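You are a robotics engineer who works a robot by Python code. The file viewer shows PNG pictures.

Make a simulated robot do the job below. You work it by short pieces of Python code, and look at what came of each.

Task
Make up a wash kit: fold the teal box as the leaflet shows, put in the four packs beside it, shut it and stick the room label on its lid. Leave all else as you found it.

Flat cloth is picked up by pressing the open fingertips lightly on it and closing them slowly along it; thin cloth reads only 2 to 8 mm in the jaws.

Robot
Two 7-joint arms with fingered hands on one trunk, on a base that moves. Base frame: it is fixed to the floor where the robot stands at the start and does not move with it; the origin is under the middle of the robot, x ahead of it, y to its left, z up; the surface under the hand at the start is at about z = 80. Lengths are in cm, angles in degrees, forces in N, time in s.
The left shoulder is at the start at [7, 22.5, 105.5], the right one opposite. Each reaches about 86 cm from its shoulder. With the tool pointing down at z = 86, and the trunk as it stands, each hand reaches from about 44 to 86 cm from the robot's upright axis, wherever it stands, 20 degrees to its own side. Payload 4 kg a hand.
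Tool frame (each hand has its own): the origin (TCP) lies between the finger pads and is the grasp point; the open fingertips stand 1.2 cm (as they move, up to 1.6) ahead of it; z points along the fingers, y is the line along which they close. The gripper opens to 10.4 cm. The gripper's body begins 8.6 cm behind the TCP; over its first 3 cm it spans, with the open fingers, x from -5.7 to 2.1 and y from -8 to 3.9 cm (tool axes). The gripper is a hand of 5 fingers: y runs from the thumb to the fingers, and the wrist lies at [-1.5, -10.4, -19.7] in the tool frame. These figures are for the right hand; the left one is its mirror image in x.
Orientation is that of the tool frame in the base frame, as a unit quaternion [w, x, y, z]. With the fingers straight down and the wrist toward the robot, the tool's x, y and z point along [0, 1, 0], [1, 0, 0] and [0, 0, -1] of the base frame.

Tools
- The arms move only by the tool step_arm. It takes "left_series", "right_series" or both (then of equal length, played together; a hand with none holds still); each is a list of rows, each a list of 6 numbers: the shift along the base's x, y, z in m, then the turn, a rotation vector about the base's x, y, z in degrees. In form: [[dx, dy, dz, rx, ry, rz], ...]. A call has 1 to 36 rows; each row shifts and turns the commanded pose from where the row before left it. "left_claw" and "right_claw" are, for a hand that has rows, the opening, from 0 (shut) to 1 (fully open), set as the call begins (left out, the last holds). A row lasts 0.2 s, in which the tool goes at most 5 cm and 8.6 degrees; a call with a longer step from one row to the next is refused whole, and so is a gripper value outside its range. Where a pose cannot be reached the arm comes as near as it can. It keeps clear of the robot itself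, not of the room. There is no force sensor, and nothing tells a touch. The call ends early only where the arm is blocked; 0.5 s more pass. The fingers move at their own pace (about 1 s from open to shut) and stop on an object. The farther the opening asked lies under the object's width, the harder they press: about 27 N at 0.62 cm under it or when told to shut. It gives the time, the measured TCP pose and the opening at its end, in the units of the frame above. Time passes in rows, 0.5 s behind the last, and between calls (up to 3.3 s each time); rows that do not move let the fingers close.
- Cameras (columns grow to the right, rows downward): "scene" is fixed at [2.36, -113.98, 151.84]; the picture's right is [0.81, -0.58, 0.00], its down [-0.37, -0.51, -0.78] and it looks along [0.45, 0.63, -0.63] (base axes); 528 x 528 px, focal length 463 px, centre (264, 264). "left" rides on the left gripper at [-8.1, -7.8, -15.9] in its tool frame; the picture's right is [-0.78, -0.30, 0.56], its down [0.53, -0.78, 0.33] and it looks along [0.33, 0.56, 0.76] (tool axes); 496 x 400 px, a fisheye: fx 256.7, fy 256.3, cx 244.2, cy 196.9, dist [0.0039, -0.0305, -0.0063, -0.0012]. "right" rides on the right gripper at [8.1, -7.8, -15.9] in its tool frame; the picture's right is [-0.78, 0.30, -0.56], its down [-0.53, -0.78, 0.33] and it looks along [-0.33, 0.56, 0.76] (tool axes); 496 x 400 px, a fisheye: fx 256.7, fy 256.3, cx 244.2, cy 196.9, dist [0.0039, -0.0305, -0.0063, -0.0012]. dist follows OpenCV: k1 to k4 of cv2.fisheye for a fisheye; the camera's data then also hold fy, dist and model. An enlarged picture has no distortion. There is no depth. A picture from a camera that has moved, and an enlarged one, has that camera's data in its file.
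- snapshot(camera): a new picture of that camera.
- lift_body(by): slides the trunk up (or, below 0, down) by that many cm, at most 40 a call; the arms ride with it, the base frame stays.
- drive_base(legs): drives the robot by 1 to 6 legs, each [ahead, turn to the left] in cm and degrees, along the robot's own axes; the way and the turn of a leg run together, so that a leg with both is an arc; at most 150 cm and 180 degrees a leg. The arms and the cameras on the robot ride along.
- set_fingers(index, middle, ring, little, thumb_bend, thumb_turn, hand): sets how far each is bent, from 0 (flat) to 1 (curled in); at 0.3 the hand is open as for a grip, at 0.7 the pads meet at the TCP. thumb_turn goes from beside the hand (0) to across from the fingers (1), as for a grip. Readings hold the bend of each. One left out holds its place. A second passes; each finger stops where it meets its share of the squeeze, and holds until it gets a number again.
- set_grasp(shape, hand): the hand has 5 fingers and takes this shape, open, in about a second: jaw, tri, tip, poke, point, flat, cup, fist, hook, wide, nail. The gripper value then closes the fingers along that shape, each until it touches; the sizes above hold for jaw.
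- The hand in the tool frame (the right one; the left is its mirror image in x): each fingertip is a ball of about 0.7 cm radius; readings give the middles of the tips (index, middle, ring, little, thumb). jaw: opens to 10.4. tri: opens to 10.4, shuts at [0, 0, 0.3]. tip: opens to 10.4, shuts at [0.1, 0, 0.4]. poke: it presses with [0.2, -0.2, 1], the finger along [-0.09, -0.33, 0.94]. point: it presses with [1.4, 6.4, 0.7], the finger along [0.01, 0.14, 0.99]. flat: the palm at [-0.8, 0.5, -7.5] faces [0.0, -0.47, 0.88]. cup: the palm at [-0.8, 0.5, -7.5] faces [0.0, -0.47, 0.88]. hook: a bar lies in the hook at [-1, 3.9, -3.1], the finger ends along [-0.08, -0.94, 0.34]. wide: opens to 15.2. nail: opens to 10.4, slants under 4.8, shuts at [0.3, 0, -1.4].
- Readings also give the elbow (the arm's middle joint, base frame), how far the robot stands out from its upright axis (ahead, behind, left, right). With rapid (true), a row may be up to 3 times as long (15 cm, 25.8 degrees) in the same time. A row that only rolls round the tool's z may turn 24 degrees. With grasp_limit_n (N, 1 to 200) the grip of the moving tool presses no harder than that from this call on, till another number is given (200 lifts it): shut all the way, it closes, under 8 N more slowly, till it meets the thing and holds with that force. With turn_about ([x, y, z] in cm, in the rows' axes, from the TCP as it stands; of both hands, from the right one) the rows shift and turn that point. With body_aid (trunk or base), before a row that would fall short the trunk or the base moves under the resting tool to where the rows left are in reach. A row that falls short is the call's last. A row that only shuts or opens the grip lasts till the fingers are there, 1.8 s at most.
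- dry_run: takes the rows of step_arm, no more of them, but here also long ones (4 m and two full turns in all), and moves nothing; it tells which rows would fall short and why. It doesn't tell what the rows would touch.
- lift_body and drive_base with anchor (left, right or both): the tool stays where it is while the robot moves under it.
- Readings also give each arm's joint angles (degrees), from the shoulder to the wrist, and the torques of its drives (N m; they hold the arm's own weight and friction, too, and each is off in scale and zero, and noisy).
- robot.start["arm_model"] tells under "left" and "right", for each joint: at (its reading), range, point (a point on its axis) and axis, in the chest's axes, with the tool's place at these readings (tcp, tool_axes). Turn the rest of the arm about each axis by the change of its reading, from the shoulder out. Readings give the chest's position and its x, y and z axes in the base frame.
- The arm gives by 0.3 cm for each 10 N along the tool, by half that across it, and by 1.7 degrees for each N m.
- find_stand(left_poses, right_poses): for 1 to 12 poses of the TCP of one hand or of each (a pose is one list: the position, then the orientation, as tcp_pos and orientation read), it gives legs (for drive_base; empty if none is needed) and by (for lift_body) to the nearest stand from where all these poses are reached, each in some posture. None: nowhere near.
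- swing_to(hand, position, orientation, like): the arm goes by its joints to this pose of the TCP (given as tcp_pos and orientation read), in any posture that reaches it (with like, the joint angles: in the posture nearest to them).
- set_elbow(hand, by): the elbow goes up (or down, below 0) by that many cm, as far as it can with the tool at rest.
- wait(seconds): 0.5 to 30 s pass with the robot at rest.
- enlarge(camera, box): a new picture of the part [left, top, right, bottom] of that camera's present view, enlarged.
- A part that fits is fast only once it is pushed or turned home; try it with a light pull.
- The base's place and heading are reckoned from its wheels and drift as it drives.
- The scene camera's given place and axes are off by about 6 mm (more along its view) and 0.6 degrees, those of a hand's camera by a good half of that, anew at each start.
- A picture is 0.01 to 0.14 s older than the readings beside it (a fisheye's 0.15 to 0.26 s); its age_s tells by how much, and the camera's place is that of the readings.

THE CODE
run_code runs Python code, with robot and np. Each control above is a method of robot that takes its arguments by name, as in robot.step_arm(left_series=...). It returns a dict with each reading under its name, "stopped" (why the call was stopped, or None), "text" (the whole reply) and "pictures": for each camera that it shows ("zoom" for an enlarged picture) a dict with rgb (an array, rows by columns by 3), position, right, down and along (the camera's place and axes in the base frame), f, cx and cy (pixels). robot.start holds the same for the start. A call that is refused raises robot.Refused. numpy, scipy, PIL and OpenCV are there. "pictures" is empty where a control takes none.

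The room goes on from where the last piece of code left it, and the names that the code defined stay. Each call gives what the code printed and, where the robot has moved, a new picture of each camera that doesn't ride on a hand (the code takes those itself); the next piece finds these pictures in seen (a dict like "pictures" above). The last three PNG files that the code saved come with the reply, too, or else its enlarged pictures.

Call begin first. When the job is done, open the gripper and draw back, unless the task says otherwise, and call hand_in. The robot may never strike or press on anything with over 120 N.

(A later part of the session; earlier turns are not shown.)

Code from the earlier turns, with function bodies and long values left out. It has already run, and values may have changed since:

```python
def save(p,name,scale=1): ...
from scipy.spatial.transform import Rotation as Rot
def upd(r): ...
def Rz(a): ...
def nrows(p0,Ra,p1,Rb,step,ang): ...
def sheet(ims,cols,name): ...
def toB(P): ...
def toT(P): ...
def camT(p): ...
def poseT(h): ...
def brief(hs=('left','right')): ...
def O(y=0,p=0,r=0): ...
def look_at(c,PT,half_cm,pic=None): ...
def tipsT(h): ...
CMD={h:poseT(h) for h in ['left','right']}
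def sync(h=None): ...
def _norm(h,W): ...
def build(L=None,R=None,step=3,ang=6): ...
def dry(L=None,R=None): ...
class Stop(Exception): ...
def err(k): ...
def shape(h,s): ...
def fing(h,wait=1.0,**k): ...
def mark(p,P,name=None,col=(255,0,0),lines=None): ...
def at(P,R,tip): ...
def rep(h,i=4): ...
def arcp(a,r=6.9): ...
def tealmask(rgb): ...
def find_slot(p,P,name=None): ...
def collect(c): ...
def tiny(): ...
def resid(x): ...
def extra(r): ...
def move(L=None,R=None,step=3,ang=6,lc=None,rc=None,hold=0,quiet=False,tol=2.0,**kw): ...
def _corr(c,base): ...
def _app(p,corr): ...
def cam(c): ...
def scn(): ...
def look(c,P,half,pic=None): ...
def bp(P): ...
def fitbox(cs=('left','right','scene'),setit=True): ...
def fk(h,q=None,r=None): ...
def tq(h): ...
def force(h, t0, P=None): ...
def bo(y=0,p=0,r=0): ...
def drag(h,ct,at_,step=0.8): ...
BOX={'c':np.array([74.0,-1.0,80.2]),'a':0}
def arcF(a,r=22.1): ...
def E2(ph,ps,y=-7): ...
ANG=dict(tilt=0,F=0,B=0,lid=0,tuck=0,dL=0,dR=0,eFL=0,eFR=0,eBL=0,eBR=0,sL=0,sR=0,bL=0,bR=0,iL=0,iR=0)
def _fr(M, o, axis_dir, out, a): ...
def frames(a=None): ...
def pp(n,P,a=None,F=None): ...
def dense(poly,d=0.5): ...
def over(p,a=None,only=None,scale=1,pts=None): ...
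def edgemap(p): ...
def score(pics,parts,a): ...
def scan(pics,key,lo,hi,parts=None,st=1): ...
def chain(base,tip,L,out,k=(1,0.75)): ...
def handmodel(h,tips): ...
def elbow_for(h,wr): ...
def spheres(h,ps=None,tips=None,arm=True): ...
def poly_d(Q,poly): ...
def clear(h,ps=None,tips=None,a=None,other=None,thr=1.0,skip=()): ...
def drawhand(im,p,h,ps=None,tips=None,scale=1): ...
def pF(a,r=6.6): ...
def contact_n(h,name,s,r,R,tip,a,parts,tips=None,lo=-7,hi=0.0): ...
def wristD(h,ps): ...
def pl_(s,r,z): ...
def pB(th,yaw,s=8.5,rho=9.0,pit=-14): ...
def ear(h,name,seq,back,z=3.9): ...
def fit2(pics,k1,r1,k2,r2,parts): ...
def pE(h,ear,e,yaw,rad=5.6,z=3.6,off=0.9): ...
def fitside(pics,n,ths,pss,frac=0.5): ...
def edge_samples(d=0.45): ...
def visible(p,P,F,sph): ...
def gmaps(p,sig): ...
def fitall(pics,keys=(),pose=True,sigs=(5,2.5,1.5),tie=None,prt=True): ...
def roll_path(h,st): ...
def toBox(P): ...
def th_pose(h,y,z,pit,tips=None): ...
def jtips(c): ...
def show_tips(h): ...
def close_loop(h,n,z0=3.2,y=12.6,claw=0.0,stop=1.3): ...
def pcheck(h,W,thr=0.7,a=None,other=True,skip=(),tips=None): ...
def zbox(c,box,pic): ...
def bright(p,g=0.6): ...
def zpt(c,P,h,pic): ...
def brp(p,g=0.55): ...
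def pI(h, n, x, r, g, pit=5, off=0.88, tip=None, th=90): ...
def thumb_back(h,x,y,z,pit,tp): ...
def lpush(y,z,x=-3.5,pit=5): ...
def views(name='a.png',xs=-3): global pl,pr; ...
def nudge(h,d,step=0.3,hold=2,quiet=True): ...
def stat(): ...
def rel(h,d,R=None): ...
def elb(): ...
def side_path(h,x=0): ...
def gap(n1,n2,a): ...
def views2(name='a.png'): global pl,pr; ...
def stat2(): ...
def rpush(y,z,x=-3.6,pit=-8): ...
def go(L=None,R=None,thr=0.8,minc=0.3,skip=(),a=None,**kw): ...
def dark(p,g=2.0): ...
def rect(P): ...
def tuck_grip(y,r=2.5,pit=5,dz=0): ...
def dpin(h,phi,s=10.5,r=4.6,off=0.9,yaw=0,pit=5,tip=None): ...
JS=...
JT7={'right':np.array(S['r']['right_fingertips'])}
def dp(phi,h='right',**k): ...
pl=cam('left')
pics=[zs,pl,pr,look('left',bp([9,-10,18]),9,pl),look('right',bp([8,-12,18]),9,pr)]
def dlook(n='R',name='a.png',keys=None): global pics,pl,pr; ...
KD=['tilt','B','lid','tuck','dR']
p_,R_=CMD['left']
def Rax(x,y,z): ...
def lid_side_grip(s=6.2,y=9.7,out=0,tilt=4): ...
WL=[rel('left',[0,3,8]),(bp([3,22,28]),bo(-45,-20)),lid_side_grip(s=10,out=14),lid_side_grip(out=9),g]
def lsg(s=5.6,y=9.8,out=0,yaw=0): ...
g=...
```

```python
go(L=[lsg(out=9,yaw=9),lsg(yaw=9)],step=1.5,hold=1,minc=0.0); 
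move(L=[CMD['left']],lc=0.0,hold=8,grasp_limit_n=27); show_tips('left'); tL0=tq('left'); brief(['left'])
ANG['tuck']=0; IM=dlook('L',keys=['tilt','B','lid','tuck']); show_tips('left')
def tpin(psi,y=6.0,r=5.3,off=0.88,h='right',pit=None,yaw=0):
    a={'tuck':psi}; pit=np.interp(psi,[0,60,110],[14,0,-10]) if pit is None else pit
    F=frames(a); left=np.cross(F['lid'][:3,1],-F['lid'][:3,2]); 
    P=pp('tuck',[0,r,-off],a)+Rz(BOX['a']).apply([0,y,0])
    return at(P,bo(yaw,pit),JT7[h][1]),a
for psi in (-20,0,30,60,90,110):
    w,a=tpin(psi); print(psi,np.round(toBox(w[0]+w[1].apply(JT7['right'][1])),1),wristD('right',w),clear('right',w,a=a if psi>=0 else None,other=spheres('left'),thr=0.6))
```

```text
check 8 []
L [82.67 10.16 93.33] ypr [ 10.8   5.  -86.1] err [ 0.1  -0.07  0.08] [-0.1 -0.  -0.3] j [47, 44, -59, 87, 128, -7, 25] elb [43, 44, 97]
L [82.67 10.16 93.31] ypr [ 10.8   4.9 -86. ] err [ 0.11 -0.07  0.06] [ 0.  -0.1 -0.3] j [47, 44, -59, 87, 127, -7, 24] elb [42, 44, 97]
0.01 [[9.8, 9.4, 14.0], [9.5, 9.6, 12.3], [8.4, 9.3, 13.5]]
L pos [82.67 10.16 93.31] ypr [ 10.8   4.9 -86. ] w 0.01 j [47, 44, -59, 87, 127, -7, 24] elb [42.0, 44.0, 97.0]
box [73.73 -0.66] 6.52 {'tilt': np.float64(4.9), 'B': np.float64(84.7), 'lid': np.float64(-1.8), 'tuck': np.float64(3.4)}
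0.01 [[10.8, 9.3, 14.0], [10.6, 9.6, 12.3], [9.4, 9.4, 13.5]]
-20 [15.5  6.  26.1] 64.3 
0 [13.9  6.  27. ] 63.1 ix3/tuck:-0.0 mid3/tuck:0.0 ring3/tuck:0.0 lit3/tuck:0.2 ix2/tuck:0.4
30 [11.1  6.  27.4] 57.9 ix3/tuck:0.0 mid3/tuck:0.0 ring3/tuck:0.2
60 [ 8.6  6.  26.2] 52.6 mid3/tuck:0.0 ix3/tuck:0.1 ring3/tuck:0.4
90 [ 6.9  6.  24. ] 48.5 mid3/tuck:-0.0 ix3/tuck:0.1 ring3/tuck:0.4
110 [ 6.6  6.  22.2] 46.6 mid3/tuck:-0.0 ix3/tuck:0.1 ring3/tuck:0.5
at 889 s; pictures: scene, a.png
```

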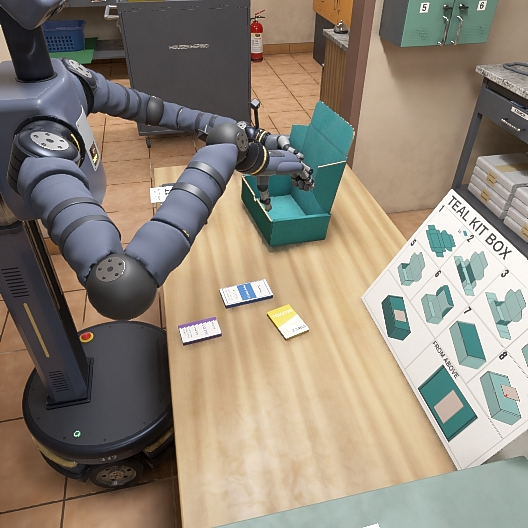

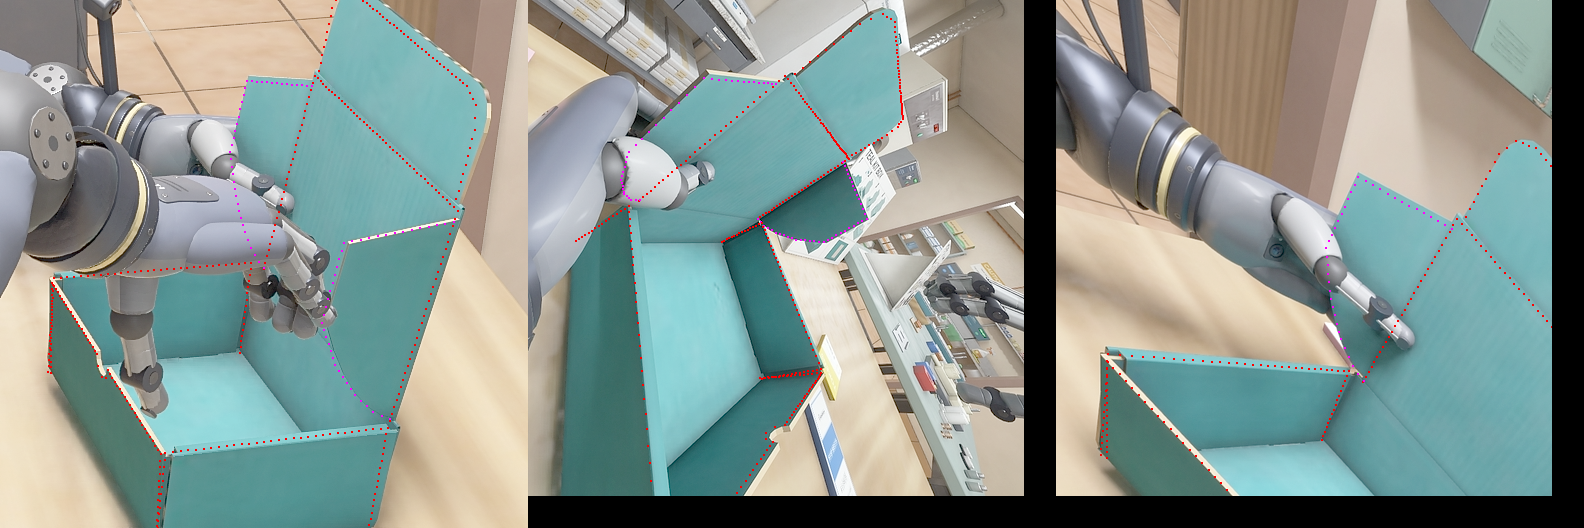

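```python
p_,R_=CMD['left']
move(L=[(p_+[-0.3,0,0],Rz(-3)*Rot.from_rotvec(Rz(BOX['a']).apply([0,-np.radians(7),0]))*R_)],step=0.3,ang=2,hold=2,quiet=True)
ANG.update(tilt=0.5,B=83,lid=2,tuck=1); KT=['tilt','B','lid','tuck']; IM=dlook('L',keys=KT); tL0=tq('left')
w0=tpin(-18,pit=10)[0]; print(wristD('right',w0))
WR=[(bp([-8,-10,31]),bo(5,-5)),(w0[0]+[-6,-4,6],bo(0,3)),(w0[0]+[0,0,4.5],bo(0,6)),w0]; dry(R=WR)
go(R=WR,step=2.5,hold=2); tR0=tq('right')
IM+=dlook('L',keys=KT); sheet(IM,3,'a.png'); show_tips('right')
```

```text
box [ 7.416e+01 -6.000e-02] 3.98 {'tilt': np.float64(0.5), 'B': np.float64(83.0), 'lid': np.float64(1.7), 'tuck': np.float64(2.2)}
61.4
every row is in reach
check 30 []
R [ 82.32   7.42 107.82] ypr [ 3.7  9.8 -0.1] err [-0.04 -0.17 -0.19] [-0.  -0.2 -0.3] j [104, -7, -82, 42, 76, -85, 46] elb [55, -17, 121]
box [7.42e+01 1.00e-02] 3.7 {'tilt': np.float64(-0.6), 'B': np.float64(82.2), 'lid': np.float64(2.0), 'tuck': np.float64(-1.4)}
7.37 [[12.8, 7.5, 26.8], [12.9, 5.8, 26.6], [4.2, 7.0, 28.3]]
at 894 s; pictures: scene, a.png
```

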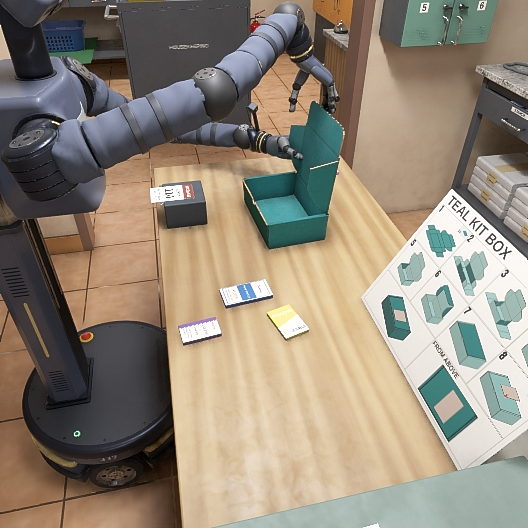

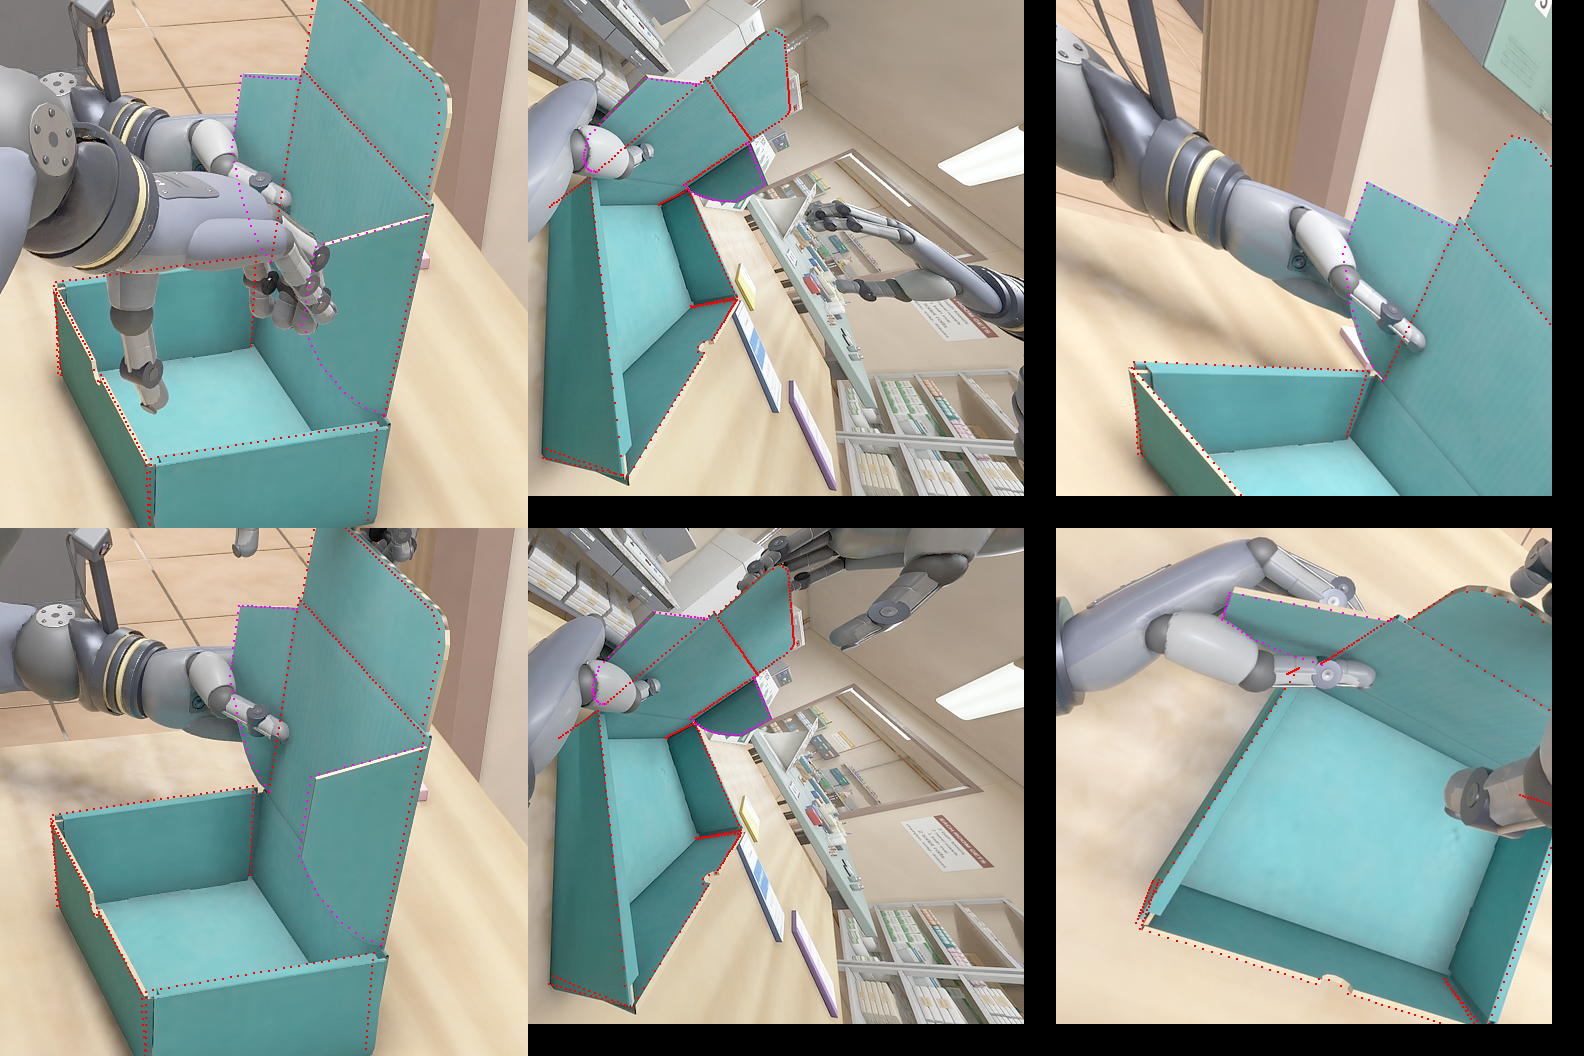

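```python
IM=[]
for psi in (18,35,52):
    w,a=tpin(psi,y=6.5); c=clear('right',w,a=a,other=spheres('left'),thr=-0.1)
    move(R=[w],step=0.6,ang=3,hold=2,quiet=True); print(psi,c,force('right',tR0,tipsT('right')[1]),force('left',tL0))
    ANG['tuck']=(ANG['tuck']+psi)/2; ANG['lid']+=2; IM+=dlook('L',keys=KT); show_tips('right')
sheet(IM,3,'a.png')
```

```text
18  [-2.1  0.5 -0.3] [ 0.4  0.5 -1. ]
box [74.48  0.11] 3.56 {'tilt': np.float64(-0.9), 'B': np.float64(82.4), 'lid': np.float64(5.6), 'tuck': np.float64(3.8)}
7.37 [[9.3, 8.1, 27.9], [9.3, 6.4, 27.7], [0.6, 7.6, 29.4]]
35  [-4.7  0.3 -0.5] [ 4.4  0.1 -1.2]
box [74.88 -0.11] 3.84 {'tilt': np.float64(-0.9), 'B': np.float64(86.8), 'lid': np.float64(4.7), 'tuck': np.float64(16.7)}
7.33 [[6.2, 8.1, 27.8], [6.2, 6.3, 27.6], [-2.5, 7.7, 28.7]]
52  [-6.  -0.1 -2.9] [4.3 1.5 0.3]
box [ 7.528e+01 -7.000e-02] 4.02 {'tilt': np.float64(-0.9), 'B': np.float64(86.8), 'lid': np.float64(9.9), 'tuck': np.float64(33.6)}
7.38 [[3.2, 8.2, 26.8], [3.1, 6.6, 26.8], [-5.6, 7.7, 27.1]]
at 900 s; pictures: scene, a.png
```

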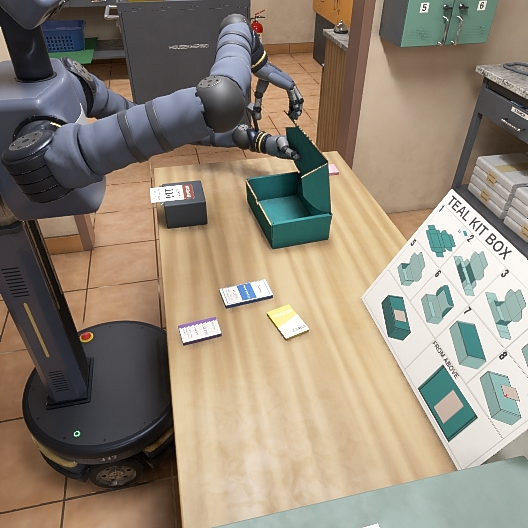

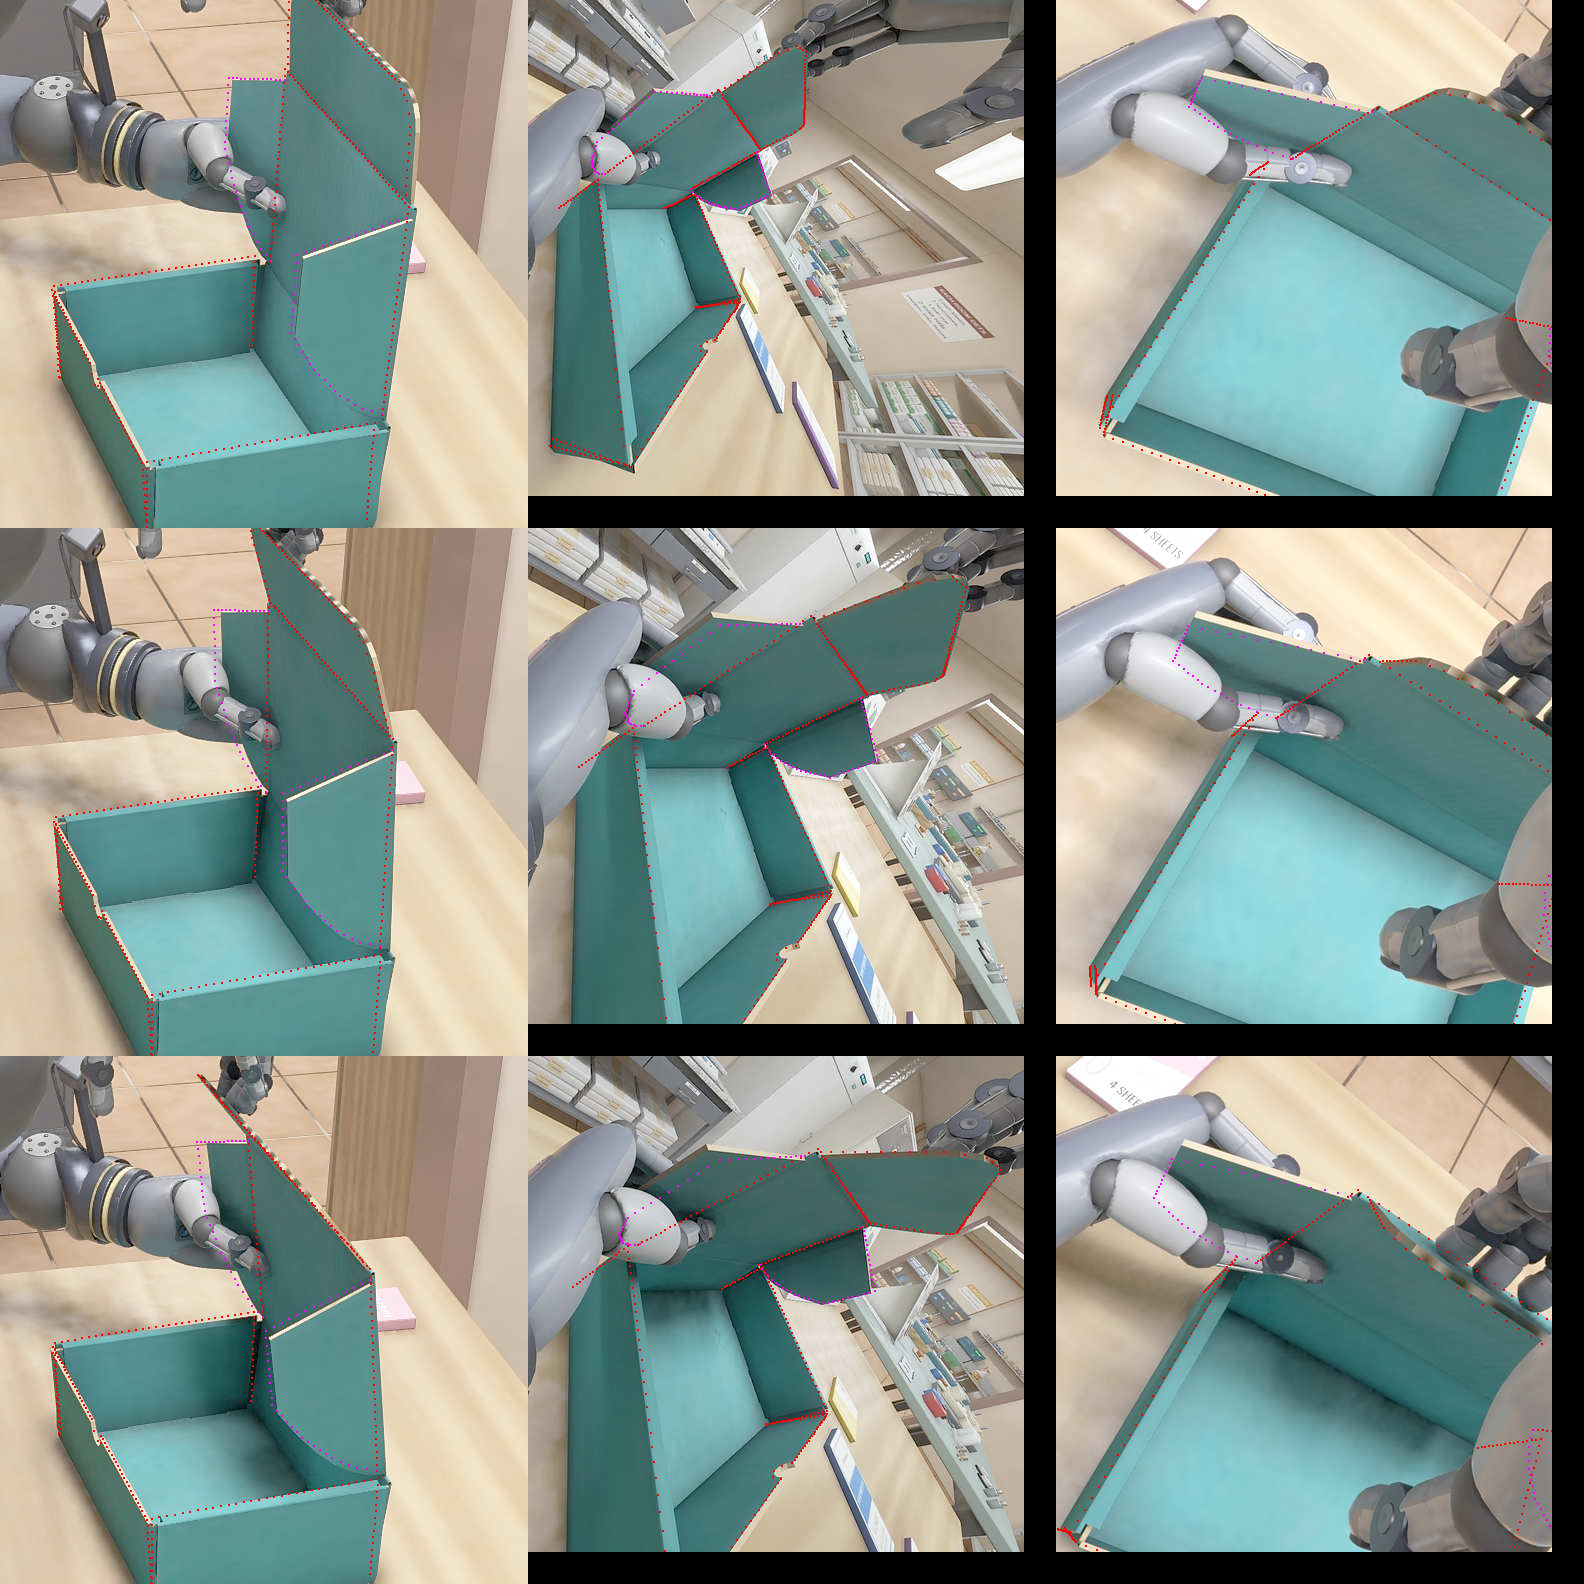

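```python
IM=[]
for psi in (58,74,90):
    w,a=tpin(psi,y=6.5); c=clear('right',w,a=a,other=spheres('left'),thr=-0.1)
    move(R=[w],step=0.6,ang=3,hold=2,quiet=True); print(psi,c,force('right',tR0,tipsT('right')[1]),force('left',tL0))
    ANG['tuck']=psi-4; IM+=dlook('L',keys=KT); show_tips('right')
sheet(IM,3,'a.png')
```

```text
58  [-6.7 -0.7 -2. ] [ 6.2 -0.  -0.3]
box [ 7.521e+01 -4.000e-02] 4.16 {'tilt': np.float64(-0.9), 'B': np.float64(86.8), 'lid': np.float64(9.9), 'tuck': np.float64(54.6)}
7.37 [[1.6, 8.1, 25.7], [1.6, 6.4, 25.8], [-7.2, 7.6, 25.9]]
74  [-1.4 -0.5 -1.8] [-0.7  0.6  2.3]
box [75.11 -0.16] 5.9 {'tilt': np.float64(-0.9), 'B': np.float64(83.1), 'lid': np.float64(6.4), 'tuck': np.float64(79.9)}
7.24 [[1.3, 8.3, 24.4], [0.8, 6.6, 24.4], [-7.7, 8.0, 24.0]]
90  [ 1.2  0.5 -0.9] [-2.9 -0.1  2.9]
box [74.31 -0.4 ] 6.98 {'tilt': np.float64(2.6), 'B': np.float64(79.5), 'lid': np.float64(6.2), 'tuck': np.float64(93.8)}
7.42 [[3.7, 8.3, 23.6], [3.9, 6.7, 23.6], [-4.9, 8.0, 22.8]]
at 906 s; pictures: scene, a.png
```

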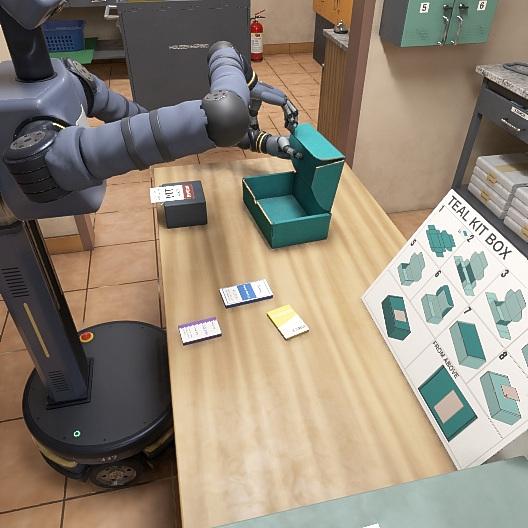

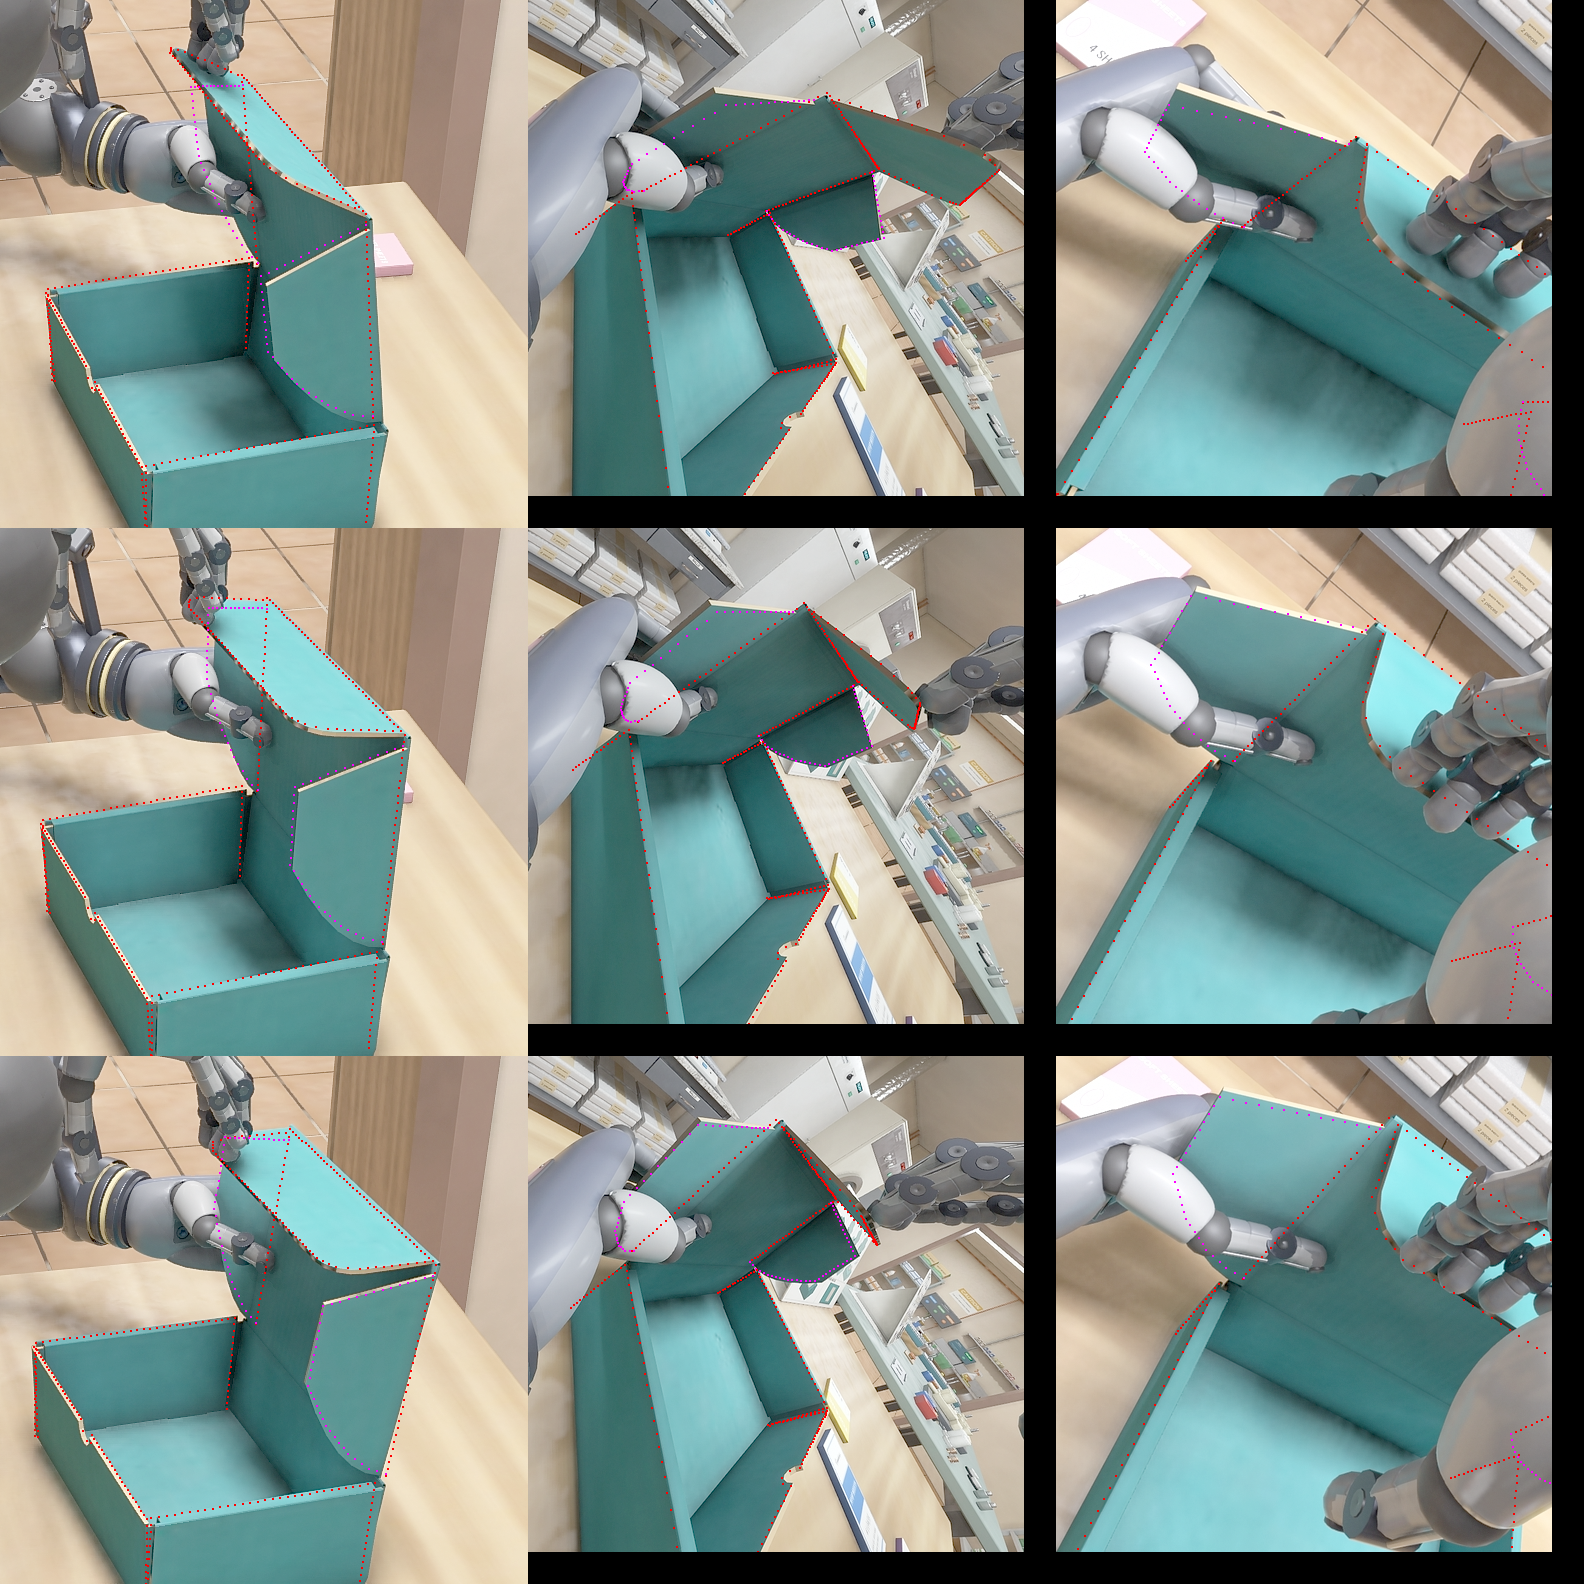

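```python
nudge('right',[-0.7,0,-1.25],step=0.3); print(force('right',tR0,tipsT('right')[1]),force('left',tL0))
ANG.update(tuck=102,tilt=1); IM=dlook('L',keys=KT); show_tips('right'); sheet(IM,3,'a.png')
```

```text
[ 1.1 -0.2  1.2] [-1.5  1.5  0.5]
box [72.65  0.14] 3.46 {'tilt': np.float64(8.1), 'B': np.float64(84.6), 'lid': np.float64(0.5), 'tuck': np.float64(96.7)}
7.2 [[4.3, 7.9, 22.3], [4.5, 6.2, 22.3], [-4.3, 7.0, 21.5]]
at 908 s; pictures: scene, a.png
```

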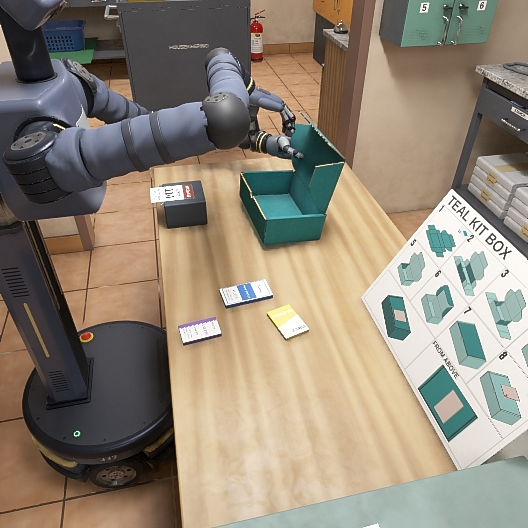

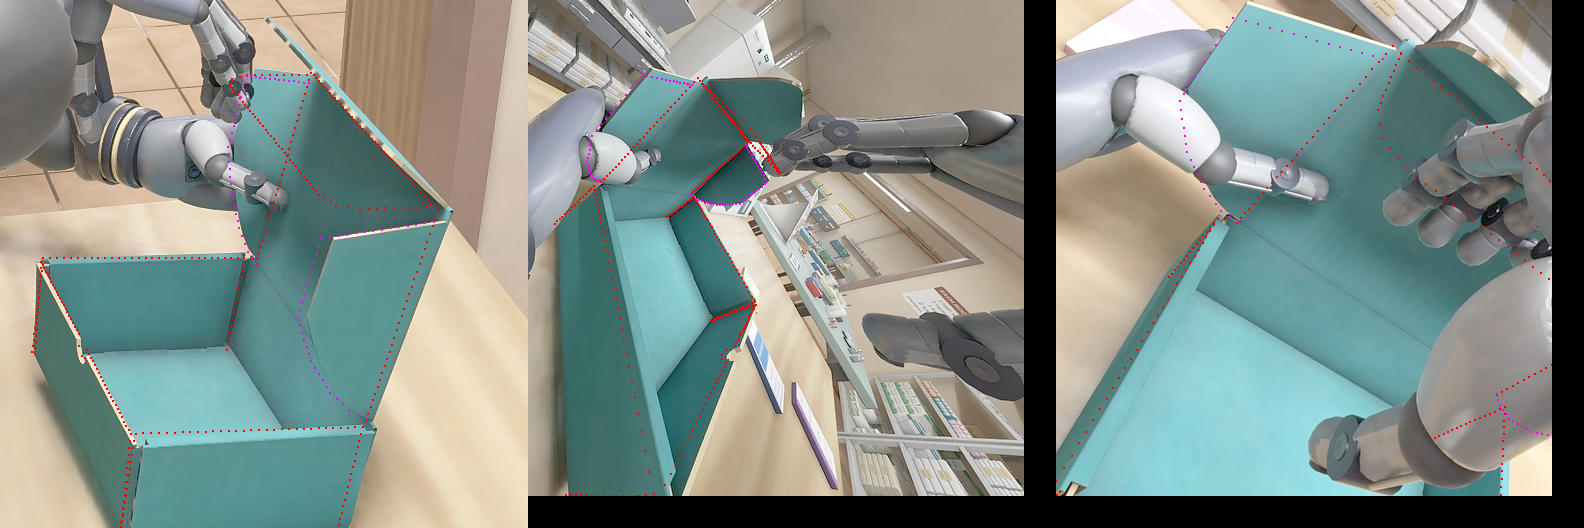

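```python
ANG.update(tuck=55); fitall(pics,KT); print(clear('right',thr=1.5))
go(R=[rel('right',[-4,0,0]),rel('right',[-4,0,9])],step=1.5,quiet=True,minc=0.0)
p_,R_=CMD['left']
move(L=[(p_+[-0.2,0,-0.2],Rot.from_rotvec(Rz(BOX['a']).apply([0,-np.radians(9),0]))*R_)],step=0.3,ang=2,hold=2,quiet=True)
ANG.update(tilt=1,B=84,lid=2); BOX['c']=np.array([73.8,0,80.2]); IM=dlook('L',keys=KT+['dL']); print(force('left',tL0)); show_tips('left')
```

```text
box [72.63  0.16] 3.46 {'tilt': np.float64(8.1), 'B': np.float64(84.6), 'lid': np.float64(0.5), 'tuck': np.float64(55.0)}

check 9 []
box [73.83  0.44] 2.34 {'tilt': np.float64(-0.4), 'B': np.float64(83.2), 'lid': np.float64(2.3), 'tuck': np.float64(58.9), 'dL': np.float64(12.1)}
[-0.9 -1.  -1.7]
0.01 [[9.5, 9.0, 13.8], [9.5, 9.2, 12.2], [8.3, 9.1, 13.2]]
at 911 s; pictures: scene, a.png
```

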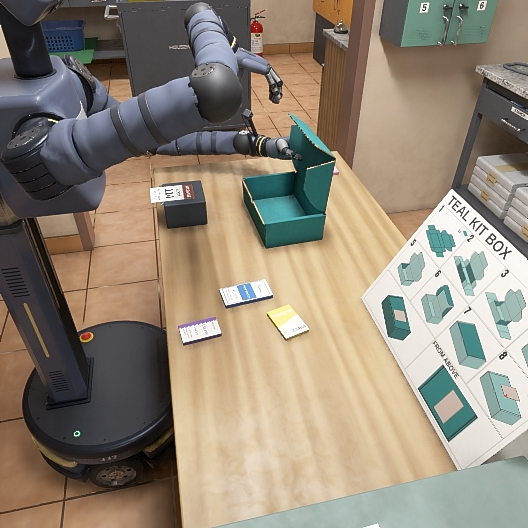

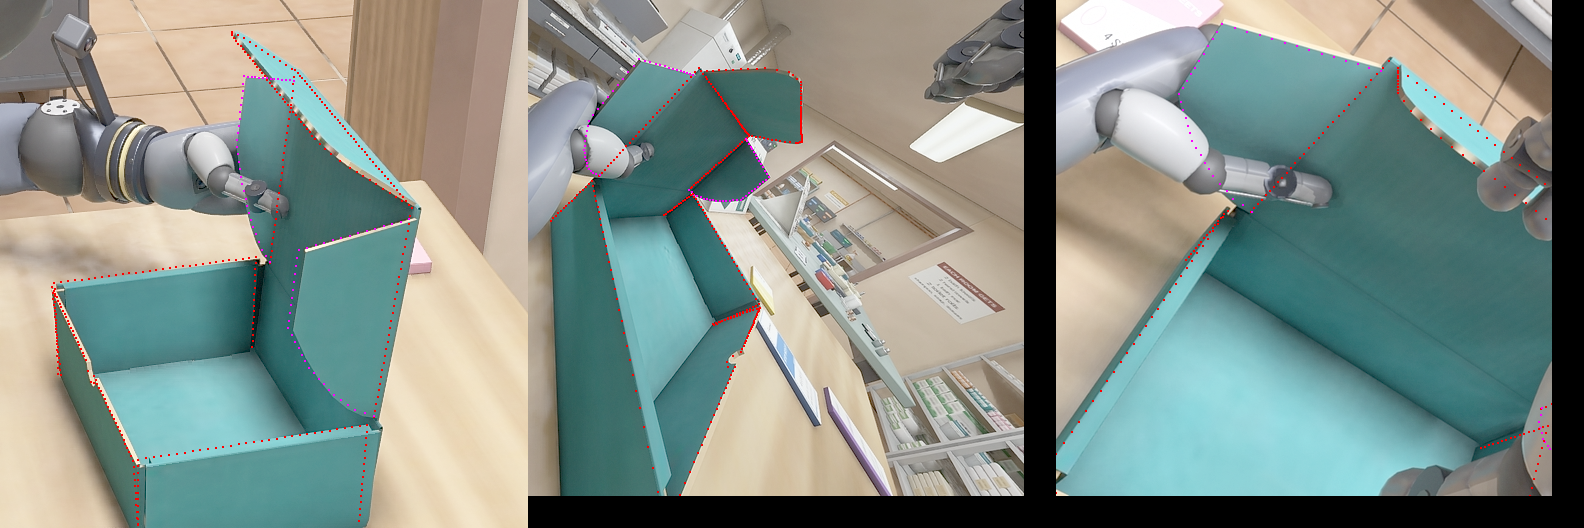

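```python
ANG['tilt']=0
def tp2(psi,off=0.88,r=4.4): return tpin(psi,y=6.0,r=r,off=off,pit=np.interp(psi,[50,110],[0,-10]))
w0=tp2(57,off=2.5)[0]
go(R=[(w0[0]+[0,0,3],w0[1]),w0],step=1.5,quiet=True,hold=1); tR0=tq('right'); tL0=tq('left')
WW=[tp2(p)[0] for p in (57,68,80,92,100)]
move(R=WW[:3],step=0.5,ang=3,hold=2,quiet=True); print(force('right',tR0,tipsT('right')[1]),force('left',tL0))
ANG['tuck']=78; IM=dlook('L',keys=KT); show_tips('right')
move(R=WW[3:],step=0.5,ang=3,hold=2,quiet=True); print(force('right',tR0,tipsT('right')[1]),force('left',tL0))
ANG['tuck']=98; IM+=dlook('L',keys=KT); show_tips('right'); sheet(IM,3,'a.png')
```

```text
check 8 []
LOW ELBOW left [40.2 38.3 89.4]
[-2.  -1.7 -2.4] [ 2.8 -0.7 -1.6]
box [74.04  0.31] 2.66 {'tilt': np.float64(-0.3), 'B': np.float64(84.6), 'lid': np.float64(1.7), 'tuck': np.float64(76.1)}
7.44 [[5.4, 7.9, 24.4], [5.6, 6.2, 24.4], [-3.3, 7.3, 23.8]]
[-2.8 -1.3 -4.5] [ 2.6 -1.1 -1.5]
box [74.11  0.34] 2.94 {'tilt': np.float64(-0.3), 'B': np.float64(85.1), 'lid': np.float64(2.0), 'tuck': np.float64(99.6)}
7.38 [[4.9, 7.9, 23.1], [5.0, 6.2, 23.1], [-3.7, 7.4, 21.9]]
at 917 s; pictures: scene, a.png
```

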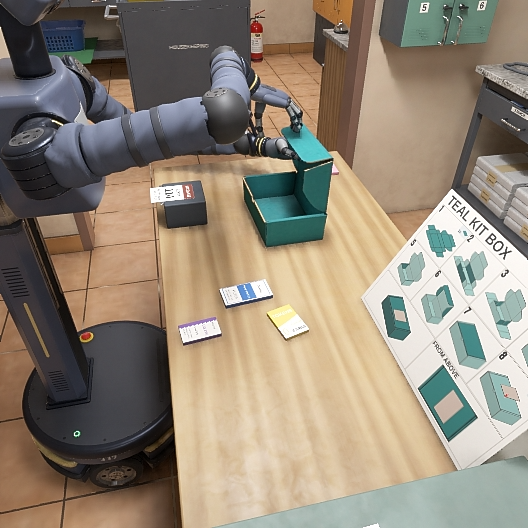

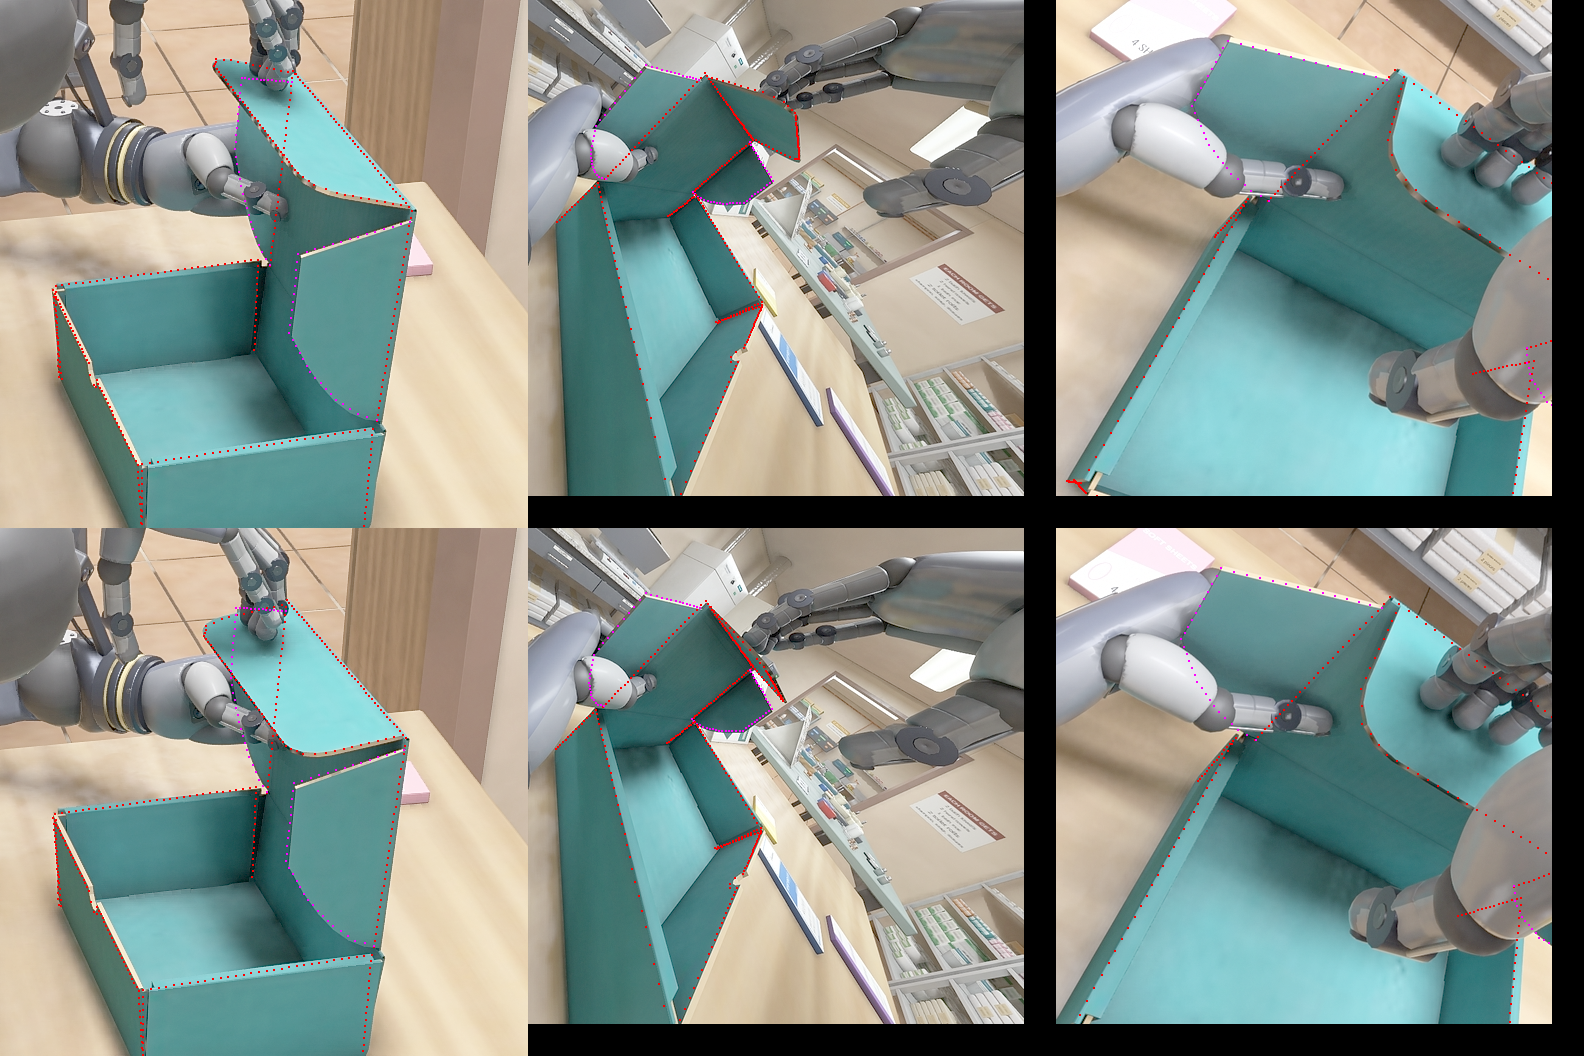

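```python
nudge('right',[0.1,0,-0.55],step=0.3); ANG['tuck']=106; IM=dlook('L',keys=KT)
move(R=WW[::-1][:4]+[tp2(60,off=2.0)[0]],step=0.6,ang=3,quiet=True)
go(R=[rel('right',[-3,0,4]),(bp([-9,-4,30]),bo(0,-5))],quiet=True,hold=2,a={'tuck':65})
ANG['tuck']=68; IM+=dlook('L',keys=KT); sheet(IM,3,'a.png')
r=upd(robot.set_elbow(hand='left',by=6)); print(extra(r)); brief()
```

```text
box [74.15  0.31] 2.8 {'tilt': np.float64(-0.3), 'B': np.float64(85.1), 'lid': np.float64(2.0), 'tuck': np.float64(105.4)}
check 14 []
LOW ELBOW left [40.  37.8 89.6]
box [73.95  0.31] 2.48 {'tilt': np.float64(-0.8), 'B': np.float64(84.3), 'lid': np.float64(0.7), 'tuck': np.float64(70.7)}
['left hand out of reach, approached as far as the arm can: row 1']
L pos [82.33 10.24 93.14] ypr [  7.7 -10.8 -87.8] w 0.01 j [38, 38, -46, 80, 161, -19, -30] elb [41.0, 41.0, 93.0]
R pos [ 65.46  -3.98 110.09] ypr [ 2.9 -5.2  0.1] w 7.36 j [110, 29, -82, 116, 72, -94, 83] elb [51.0, -37.0, 124.0]
at 924 s; pictures: scene, a.png
```

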